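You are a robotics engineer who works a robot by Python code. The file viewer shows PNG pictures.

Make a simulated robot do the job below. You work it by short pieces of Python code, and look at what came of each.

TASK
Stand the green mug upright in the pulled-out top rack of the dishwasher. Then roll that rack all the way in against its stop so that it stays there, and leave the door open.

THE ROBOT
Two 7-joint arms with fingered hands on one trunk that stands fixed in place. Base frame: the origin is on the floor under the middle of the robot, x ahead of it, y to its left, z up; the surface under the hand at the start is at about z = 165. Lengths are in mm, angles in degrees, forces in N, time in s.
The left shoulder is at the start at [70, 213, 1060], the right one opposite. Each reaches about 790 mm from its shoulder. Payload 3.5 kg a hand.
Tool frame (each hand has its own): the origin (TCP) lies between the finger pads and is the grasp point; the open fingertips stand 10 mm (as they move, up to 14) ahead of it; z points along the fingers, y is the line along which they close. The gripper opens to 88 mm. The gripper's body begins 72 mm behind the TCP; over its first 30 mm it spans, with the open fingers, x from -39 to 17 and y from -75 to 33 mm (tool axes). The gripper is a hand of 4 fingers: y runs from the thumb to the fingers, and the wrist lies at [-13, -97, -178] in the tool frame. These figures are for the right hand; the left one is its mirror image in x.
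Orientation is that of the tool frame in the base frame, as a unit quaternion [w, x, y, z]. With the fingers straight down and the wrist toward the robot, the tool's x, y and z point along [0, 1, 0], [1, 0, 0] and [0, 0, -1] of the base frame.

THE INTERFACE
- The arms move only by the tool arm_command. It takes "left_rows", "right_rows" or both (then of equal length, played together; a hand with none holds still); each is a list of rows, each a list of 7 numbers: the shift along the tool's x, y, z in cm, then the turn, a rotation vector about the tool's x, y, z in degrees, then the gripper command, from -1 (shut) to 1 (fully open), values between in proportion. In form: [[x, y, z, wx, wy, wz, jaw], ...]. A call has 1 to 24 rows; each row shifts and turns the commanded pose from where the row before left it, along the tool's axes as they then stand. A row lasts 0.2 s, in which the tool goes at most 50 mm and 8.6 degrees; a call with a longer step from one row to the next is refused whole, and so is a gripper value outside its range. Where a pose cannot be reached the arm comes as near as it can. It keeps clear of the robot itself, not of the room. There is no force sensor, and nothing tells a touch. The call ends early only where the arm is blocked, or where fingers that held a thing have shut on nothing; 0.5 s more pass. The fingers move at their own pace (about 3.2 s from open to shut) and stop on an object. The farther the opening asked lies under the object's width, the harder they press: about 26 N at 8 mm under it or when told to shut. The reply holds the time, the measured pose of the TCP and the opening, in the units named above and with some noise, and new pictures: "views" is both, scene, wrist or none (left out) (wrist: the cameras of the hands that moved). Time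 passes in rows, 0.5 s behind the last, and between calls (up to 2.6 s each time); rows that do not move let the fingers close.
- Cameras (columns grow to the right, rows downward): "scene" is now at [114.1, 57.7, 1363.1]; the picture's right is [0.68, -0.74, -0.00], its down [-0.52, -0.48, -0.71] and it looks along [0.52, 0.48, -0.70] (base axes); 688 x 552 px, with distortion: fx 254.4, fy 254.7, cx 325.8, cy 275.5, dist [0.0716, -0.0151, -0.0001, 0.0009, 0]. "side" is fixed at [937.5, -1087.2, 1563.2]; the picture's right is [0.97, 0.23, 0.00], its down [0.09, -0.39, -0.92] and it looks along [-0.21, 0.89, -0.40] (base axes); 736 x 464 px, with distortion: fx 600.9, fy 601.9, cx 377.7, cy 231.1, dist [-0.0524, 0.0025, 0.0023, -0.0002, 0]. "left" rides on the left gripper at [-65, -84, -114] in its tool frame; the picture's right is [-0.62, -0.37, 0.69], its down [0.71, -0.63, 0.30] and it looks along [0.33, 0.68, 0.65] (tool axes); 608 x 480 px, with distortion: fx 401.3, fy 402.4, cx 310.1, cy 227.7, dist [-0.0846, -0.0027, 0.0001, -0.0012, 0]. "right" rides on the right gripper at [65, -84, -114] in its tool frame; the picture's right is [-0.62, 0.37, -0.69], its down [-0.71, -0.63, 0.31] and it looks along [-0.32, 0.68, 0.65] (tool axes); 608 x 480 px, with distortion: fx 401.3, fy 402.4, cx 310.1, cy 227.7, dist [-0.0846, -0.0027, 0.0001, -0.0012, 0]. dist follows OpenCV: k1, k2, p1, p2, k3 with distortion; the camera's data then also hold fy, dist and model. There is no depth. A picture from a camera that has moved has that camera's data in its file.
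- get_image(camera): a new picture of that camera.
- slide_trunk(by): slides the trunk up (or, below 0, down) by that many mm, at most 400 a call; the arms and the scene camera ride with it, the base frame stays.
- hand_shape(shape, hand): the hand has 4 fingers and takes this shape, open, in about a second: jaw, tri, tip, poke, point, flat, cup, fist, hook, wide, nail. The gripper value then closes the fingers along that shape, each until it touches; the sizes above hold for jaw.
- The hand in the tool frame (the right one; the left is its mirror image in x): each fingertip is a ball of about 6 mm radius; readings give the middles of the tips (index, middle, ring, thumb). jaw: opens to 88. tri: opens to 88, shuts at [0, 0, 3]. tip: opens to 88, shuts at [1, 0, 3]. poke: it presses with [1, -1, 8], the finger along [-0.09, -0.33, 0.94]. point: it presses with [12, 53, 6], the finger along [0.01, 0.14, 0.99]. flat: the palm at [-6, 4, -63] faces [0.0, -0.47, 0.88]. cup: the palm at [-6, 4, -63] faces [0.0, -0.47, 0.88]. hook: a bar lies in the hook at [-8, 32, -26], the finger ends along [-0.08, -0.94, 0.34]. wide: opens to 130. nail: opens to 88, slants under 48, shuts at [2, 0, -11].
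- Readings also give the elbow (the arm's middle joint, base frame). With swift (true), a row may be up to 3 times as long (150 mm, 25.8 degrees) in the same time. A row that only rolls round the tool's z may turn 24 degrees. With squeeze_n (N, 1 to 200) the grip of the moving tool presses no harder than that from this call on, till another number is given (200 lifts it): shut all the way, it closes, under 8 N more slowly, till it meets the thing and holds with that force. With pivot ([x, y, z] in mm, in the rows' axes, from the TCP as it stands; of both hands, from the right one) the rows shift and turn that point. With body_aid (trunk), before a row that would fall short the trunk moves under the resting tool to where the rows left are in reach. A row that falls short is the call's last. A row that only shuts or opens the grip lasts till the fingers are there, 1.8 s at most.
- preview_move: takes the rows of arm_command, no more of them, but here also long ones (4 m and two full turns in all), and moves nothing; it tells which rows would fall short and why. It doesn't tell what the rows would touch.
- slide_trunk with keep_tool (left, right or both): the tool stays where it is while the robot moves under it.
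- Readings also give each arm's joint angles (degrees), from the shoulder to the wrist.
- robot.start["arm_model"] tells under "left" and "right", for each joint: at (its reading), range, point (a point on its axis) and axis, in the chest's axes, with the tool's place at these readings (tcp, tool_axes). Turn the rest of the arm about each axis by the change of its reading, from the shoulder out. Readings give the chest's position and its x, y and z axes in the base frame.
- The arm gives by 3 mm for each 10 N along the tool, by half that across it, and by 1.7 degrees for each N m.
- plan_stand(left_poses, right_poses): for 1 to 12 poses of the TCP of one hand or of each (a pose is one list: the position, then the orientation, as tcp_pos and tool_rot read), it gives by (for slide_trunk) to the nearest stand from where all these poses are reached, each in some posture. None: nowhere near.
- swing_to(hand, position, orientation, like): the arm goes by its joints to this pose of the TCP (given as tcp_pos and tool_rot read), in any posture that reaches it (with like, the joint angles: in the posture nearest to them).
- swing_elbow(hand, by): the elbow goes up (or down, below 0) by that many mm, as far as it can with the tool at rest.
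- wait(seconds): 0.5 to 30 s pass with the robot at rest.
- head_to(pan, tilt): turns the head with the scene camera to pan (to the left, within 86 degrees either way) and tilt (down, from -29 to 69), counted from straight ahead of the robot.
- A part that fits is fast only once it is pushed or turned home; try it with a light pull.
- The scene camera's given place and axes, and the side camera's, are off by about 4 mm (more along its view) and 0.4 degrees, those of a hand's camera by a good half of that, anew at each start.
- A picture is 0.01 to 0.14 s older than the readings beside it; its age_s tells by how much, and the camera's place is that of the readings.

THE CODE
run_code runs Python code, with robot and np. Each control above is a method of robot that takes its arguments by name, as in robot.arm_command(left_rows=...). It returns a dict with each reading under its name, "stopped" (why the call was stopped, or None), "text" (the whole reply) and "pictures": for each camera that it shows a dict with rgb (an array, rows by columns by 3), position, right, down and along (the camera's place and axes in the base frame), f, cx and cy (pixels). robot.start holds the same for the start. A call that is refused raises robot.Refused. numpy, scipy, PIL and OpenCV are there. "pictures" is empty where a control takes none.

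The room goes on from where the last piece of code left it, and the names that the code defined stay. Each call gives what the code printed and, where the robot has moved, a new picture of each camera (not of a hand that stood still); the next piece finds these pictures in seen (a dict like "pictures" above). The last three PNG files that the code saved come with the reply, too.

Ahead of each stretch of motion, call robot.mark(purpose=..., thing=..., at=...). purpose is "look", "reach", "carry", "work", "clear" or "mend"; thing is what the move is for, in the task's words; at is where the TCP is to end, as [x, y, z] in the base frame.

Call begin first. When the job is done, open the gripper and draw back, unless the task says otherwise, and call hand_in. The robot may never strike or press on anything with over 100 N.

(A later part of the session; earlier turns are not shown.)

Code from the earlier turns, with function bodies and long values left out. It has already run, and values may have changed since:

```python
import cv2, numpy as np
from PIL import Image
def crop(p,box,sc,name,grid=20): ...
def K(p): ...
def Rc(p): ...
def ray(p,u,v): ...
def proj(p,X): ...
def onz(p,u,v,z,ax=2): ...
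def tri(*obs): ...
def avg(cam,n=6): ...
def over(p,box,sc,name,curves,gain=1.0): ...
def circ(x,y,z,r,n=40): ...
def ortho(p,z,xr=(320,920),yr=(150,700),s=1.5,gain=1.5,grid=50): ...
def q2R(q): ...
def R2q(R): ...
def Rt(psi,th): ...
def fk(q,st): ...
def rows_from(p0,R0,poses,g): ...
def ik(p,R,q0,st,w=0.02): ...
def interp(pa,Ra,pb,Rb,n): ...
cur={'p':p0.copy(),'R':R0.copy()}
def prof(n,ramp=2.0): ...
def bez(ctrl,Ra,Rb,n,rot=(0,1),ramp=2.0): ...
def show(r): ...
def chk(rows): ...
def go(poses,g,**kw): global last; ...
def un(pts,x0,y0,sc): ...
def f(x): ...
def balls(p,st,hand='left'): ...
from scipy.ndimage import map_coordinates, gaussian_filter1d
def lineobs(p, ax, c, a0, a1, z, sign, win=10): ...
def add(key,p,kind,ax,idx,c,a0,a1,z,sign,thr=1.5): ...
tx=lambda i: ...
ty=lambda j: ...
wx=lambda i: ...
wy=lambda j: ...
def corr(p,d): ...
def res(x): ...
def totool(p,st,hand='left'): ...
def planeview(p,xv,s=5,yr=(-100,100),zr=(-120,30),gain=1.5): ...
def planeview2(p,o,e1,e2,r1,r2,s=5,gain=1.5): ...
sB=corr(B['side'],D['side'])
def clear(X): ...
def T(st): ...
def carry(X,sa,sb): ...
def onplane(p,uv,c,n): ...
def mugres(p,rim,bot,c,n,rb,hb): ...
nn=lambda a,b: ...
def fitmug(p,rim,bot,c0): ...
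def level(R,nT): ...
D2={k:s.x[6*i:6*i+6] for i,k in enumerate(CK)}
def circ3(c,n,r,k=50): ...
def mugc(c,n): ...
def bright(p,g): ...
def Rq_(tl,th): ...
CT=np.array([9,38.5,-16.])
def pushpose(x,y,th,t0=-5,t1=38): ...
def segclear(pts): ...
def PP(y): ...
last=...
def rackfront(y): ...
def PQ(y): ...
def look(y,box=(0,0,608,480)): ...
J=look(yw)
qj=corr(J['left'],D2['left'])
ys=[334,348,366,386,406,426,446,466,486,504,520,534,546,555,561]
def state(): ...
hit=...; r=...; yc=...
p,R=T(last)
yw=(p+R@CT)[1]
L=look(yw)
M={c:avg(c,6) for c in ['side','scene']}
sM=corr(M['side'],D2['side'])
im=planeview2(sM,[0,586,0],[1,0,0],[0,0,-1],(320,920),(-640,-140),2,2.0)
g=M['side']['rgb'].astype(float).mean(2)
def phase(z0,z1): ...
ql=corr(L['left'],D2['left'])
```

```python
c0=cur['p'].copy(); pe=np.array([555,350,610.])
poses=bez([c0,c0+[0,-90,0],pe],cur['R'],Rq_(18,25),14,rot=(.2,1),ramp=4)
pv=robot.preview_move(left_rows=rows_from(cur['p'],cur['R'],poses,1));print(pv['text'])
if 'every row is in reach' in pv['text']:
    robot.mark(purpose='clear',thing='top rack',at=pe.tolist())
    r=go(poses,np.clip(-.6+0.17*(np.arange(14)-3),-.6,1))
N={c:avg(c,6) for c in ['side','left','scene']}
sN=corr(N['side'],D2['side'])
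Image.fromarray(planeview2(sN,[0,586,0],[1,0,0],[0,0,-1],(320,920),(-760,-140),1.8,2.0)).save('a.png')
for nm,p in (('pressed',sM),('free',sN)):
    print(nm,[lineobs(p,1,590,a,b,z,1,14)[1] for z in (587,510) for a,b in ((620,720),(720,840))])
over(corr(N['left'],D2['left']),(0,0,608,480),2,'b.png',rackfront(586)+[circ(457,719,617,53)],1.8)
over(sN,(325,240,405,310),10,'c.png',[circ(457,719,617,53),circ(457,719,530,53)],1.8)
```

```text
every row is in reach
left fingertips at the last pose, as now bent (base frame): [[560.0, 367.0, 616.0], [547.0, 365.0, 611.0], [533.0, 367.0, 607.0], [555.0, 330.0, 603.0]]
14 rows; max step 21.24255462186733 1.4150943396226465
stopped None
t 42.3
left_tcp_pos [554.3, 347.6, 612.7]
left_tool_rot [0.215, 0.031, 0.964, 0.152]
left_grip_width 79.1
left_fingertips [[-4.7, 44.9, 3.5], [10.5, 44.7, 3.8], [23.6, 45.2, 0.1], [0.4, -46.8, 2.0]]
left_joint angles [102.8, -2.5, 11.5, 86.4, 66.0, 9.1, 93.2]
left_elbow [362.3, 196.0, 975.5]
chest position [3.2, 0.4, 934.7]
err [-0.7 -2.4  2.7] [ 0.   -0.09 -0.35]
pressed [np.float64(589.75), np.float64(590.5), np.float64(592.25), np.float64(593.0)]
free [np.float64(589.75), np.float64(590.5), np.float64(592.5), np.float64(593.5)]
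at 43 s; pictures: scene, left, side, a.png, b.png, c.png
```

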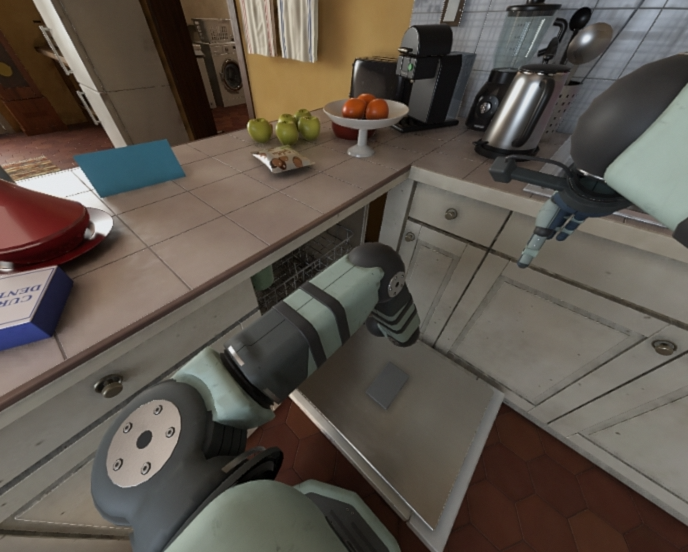

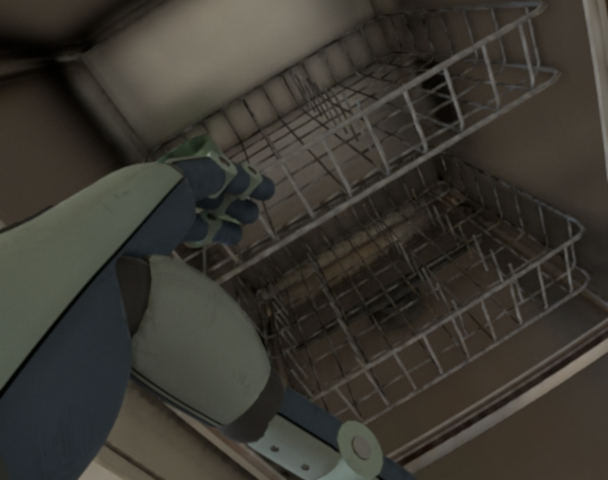

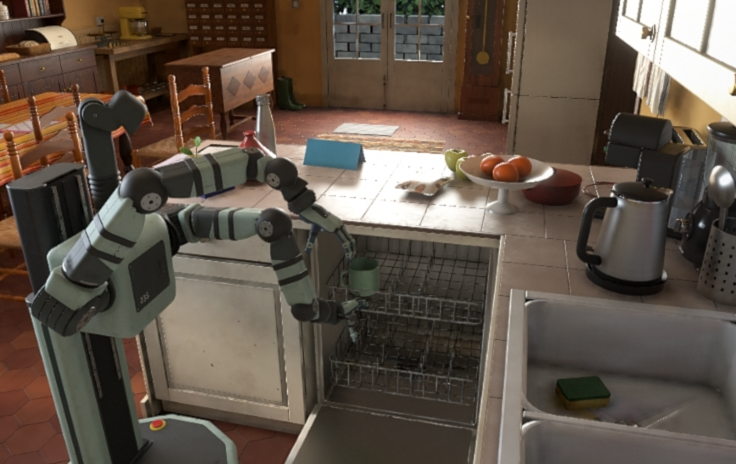

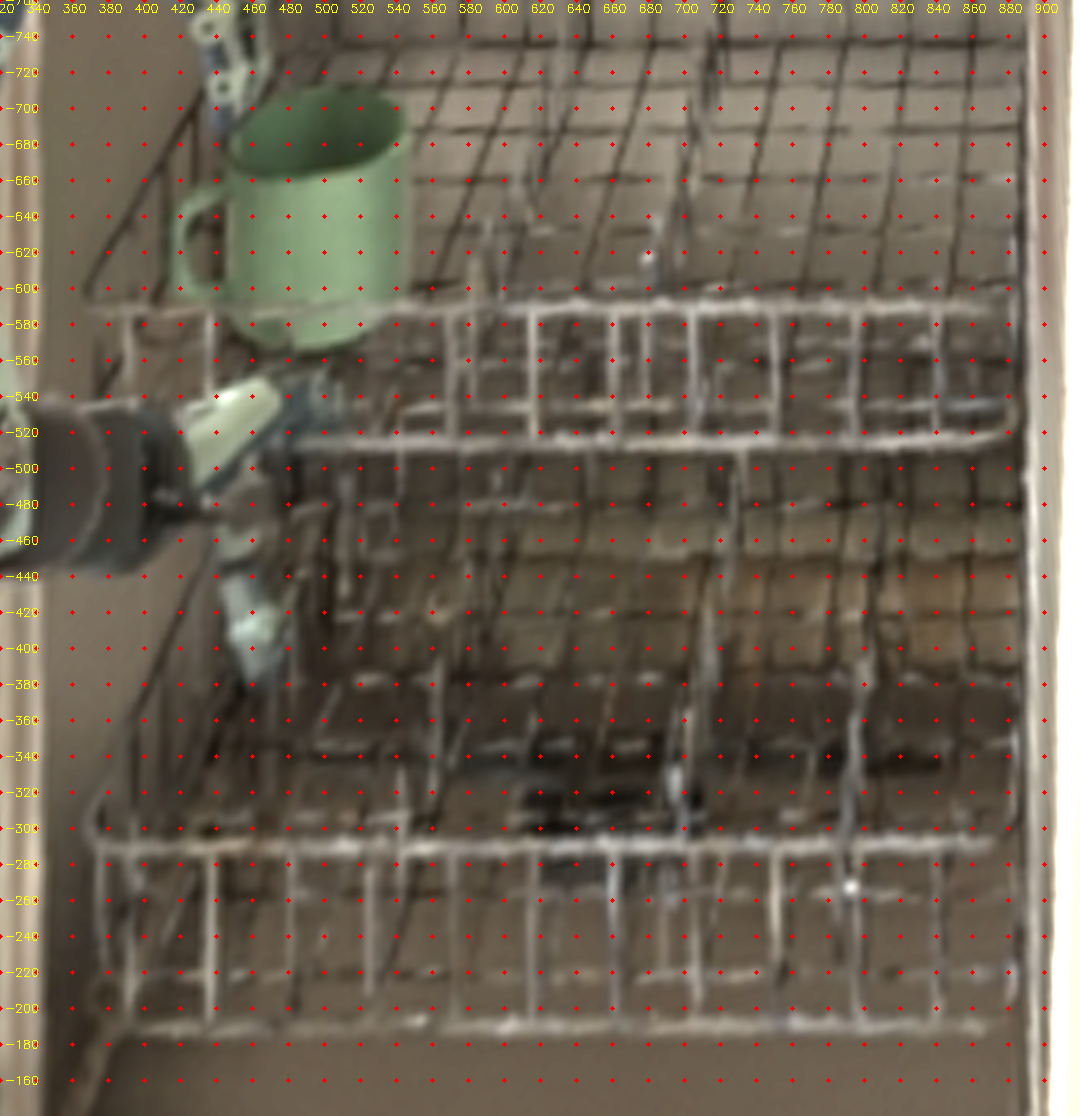

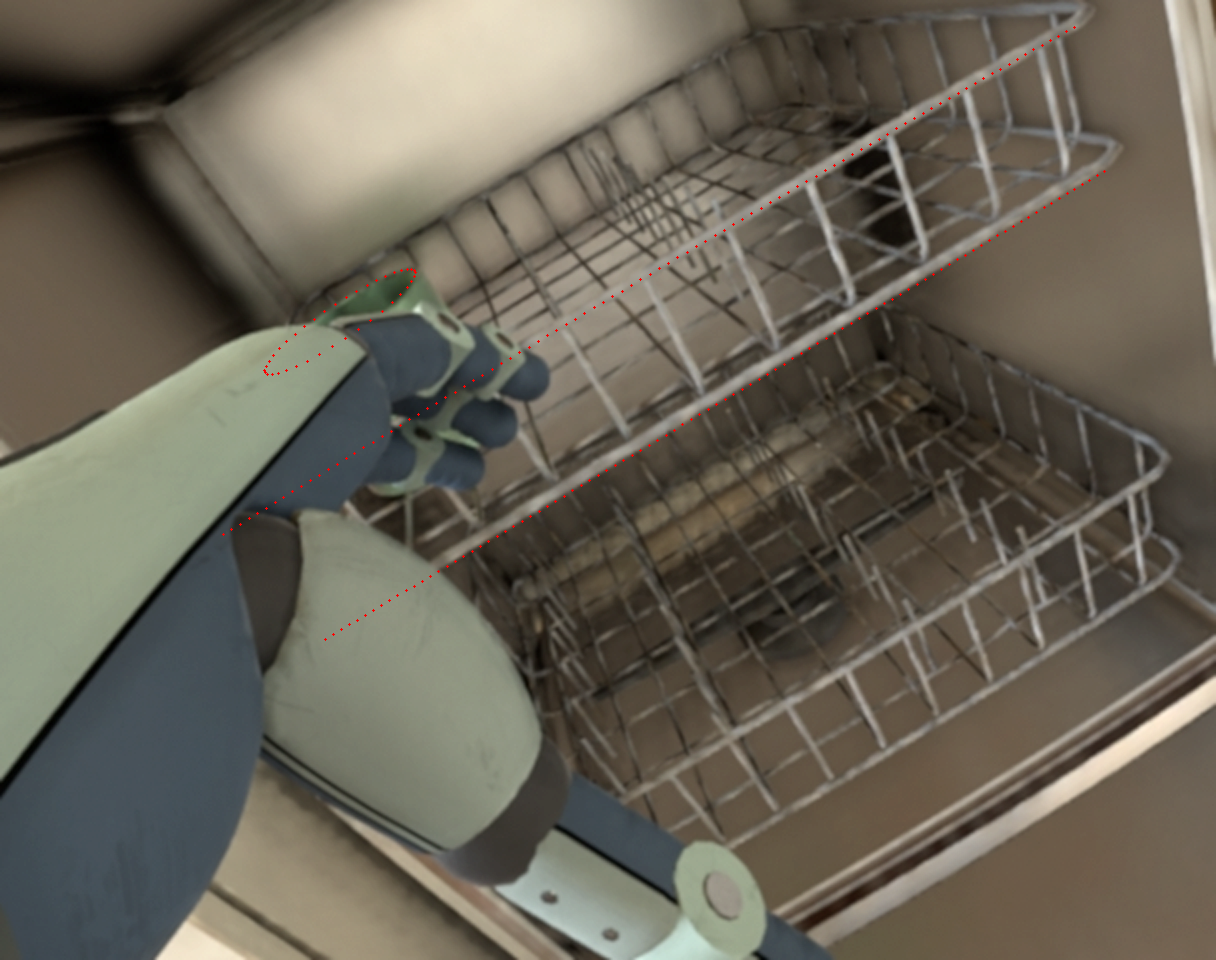

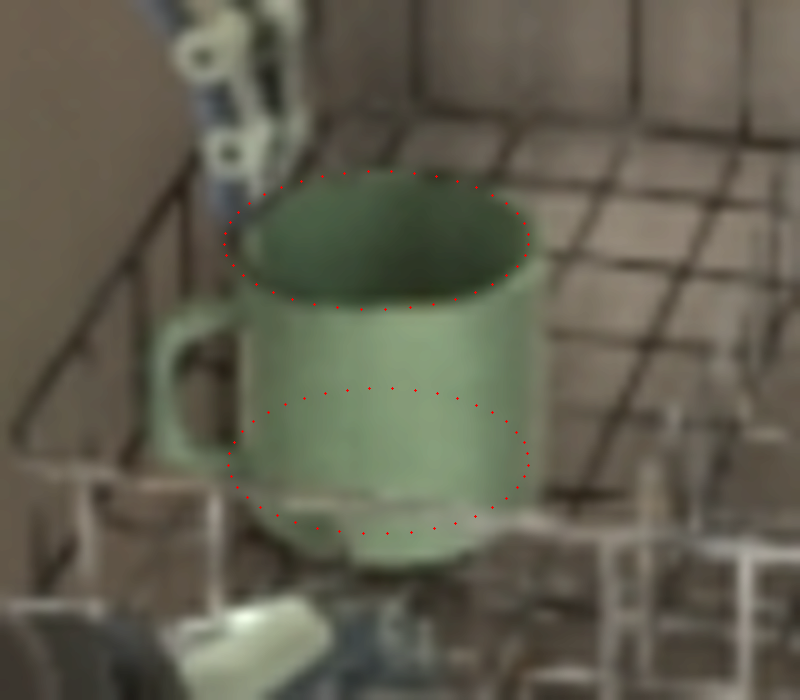

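Request:
hand_in()

```text
Handed in.
```

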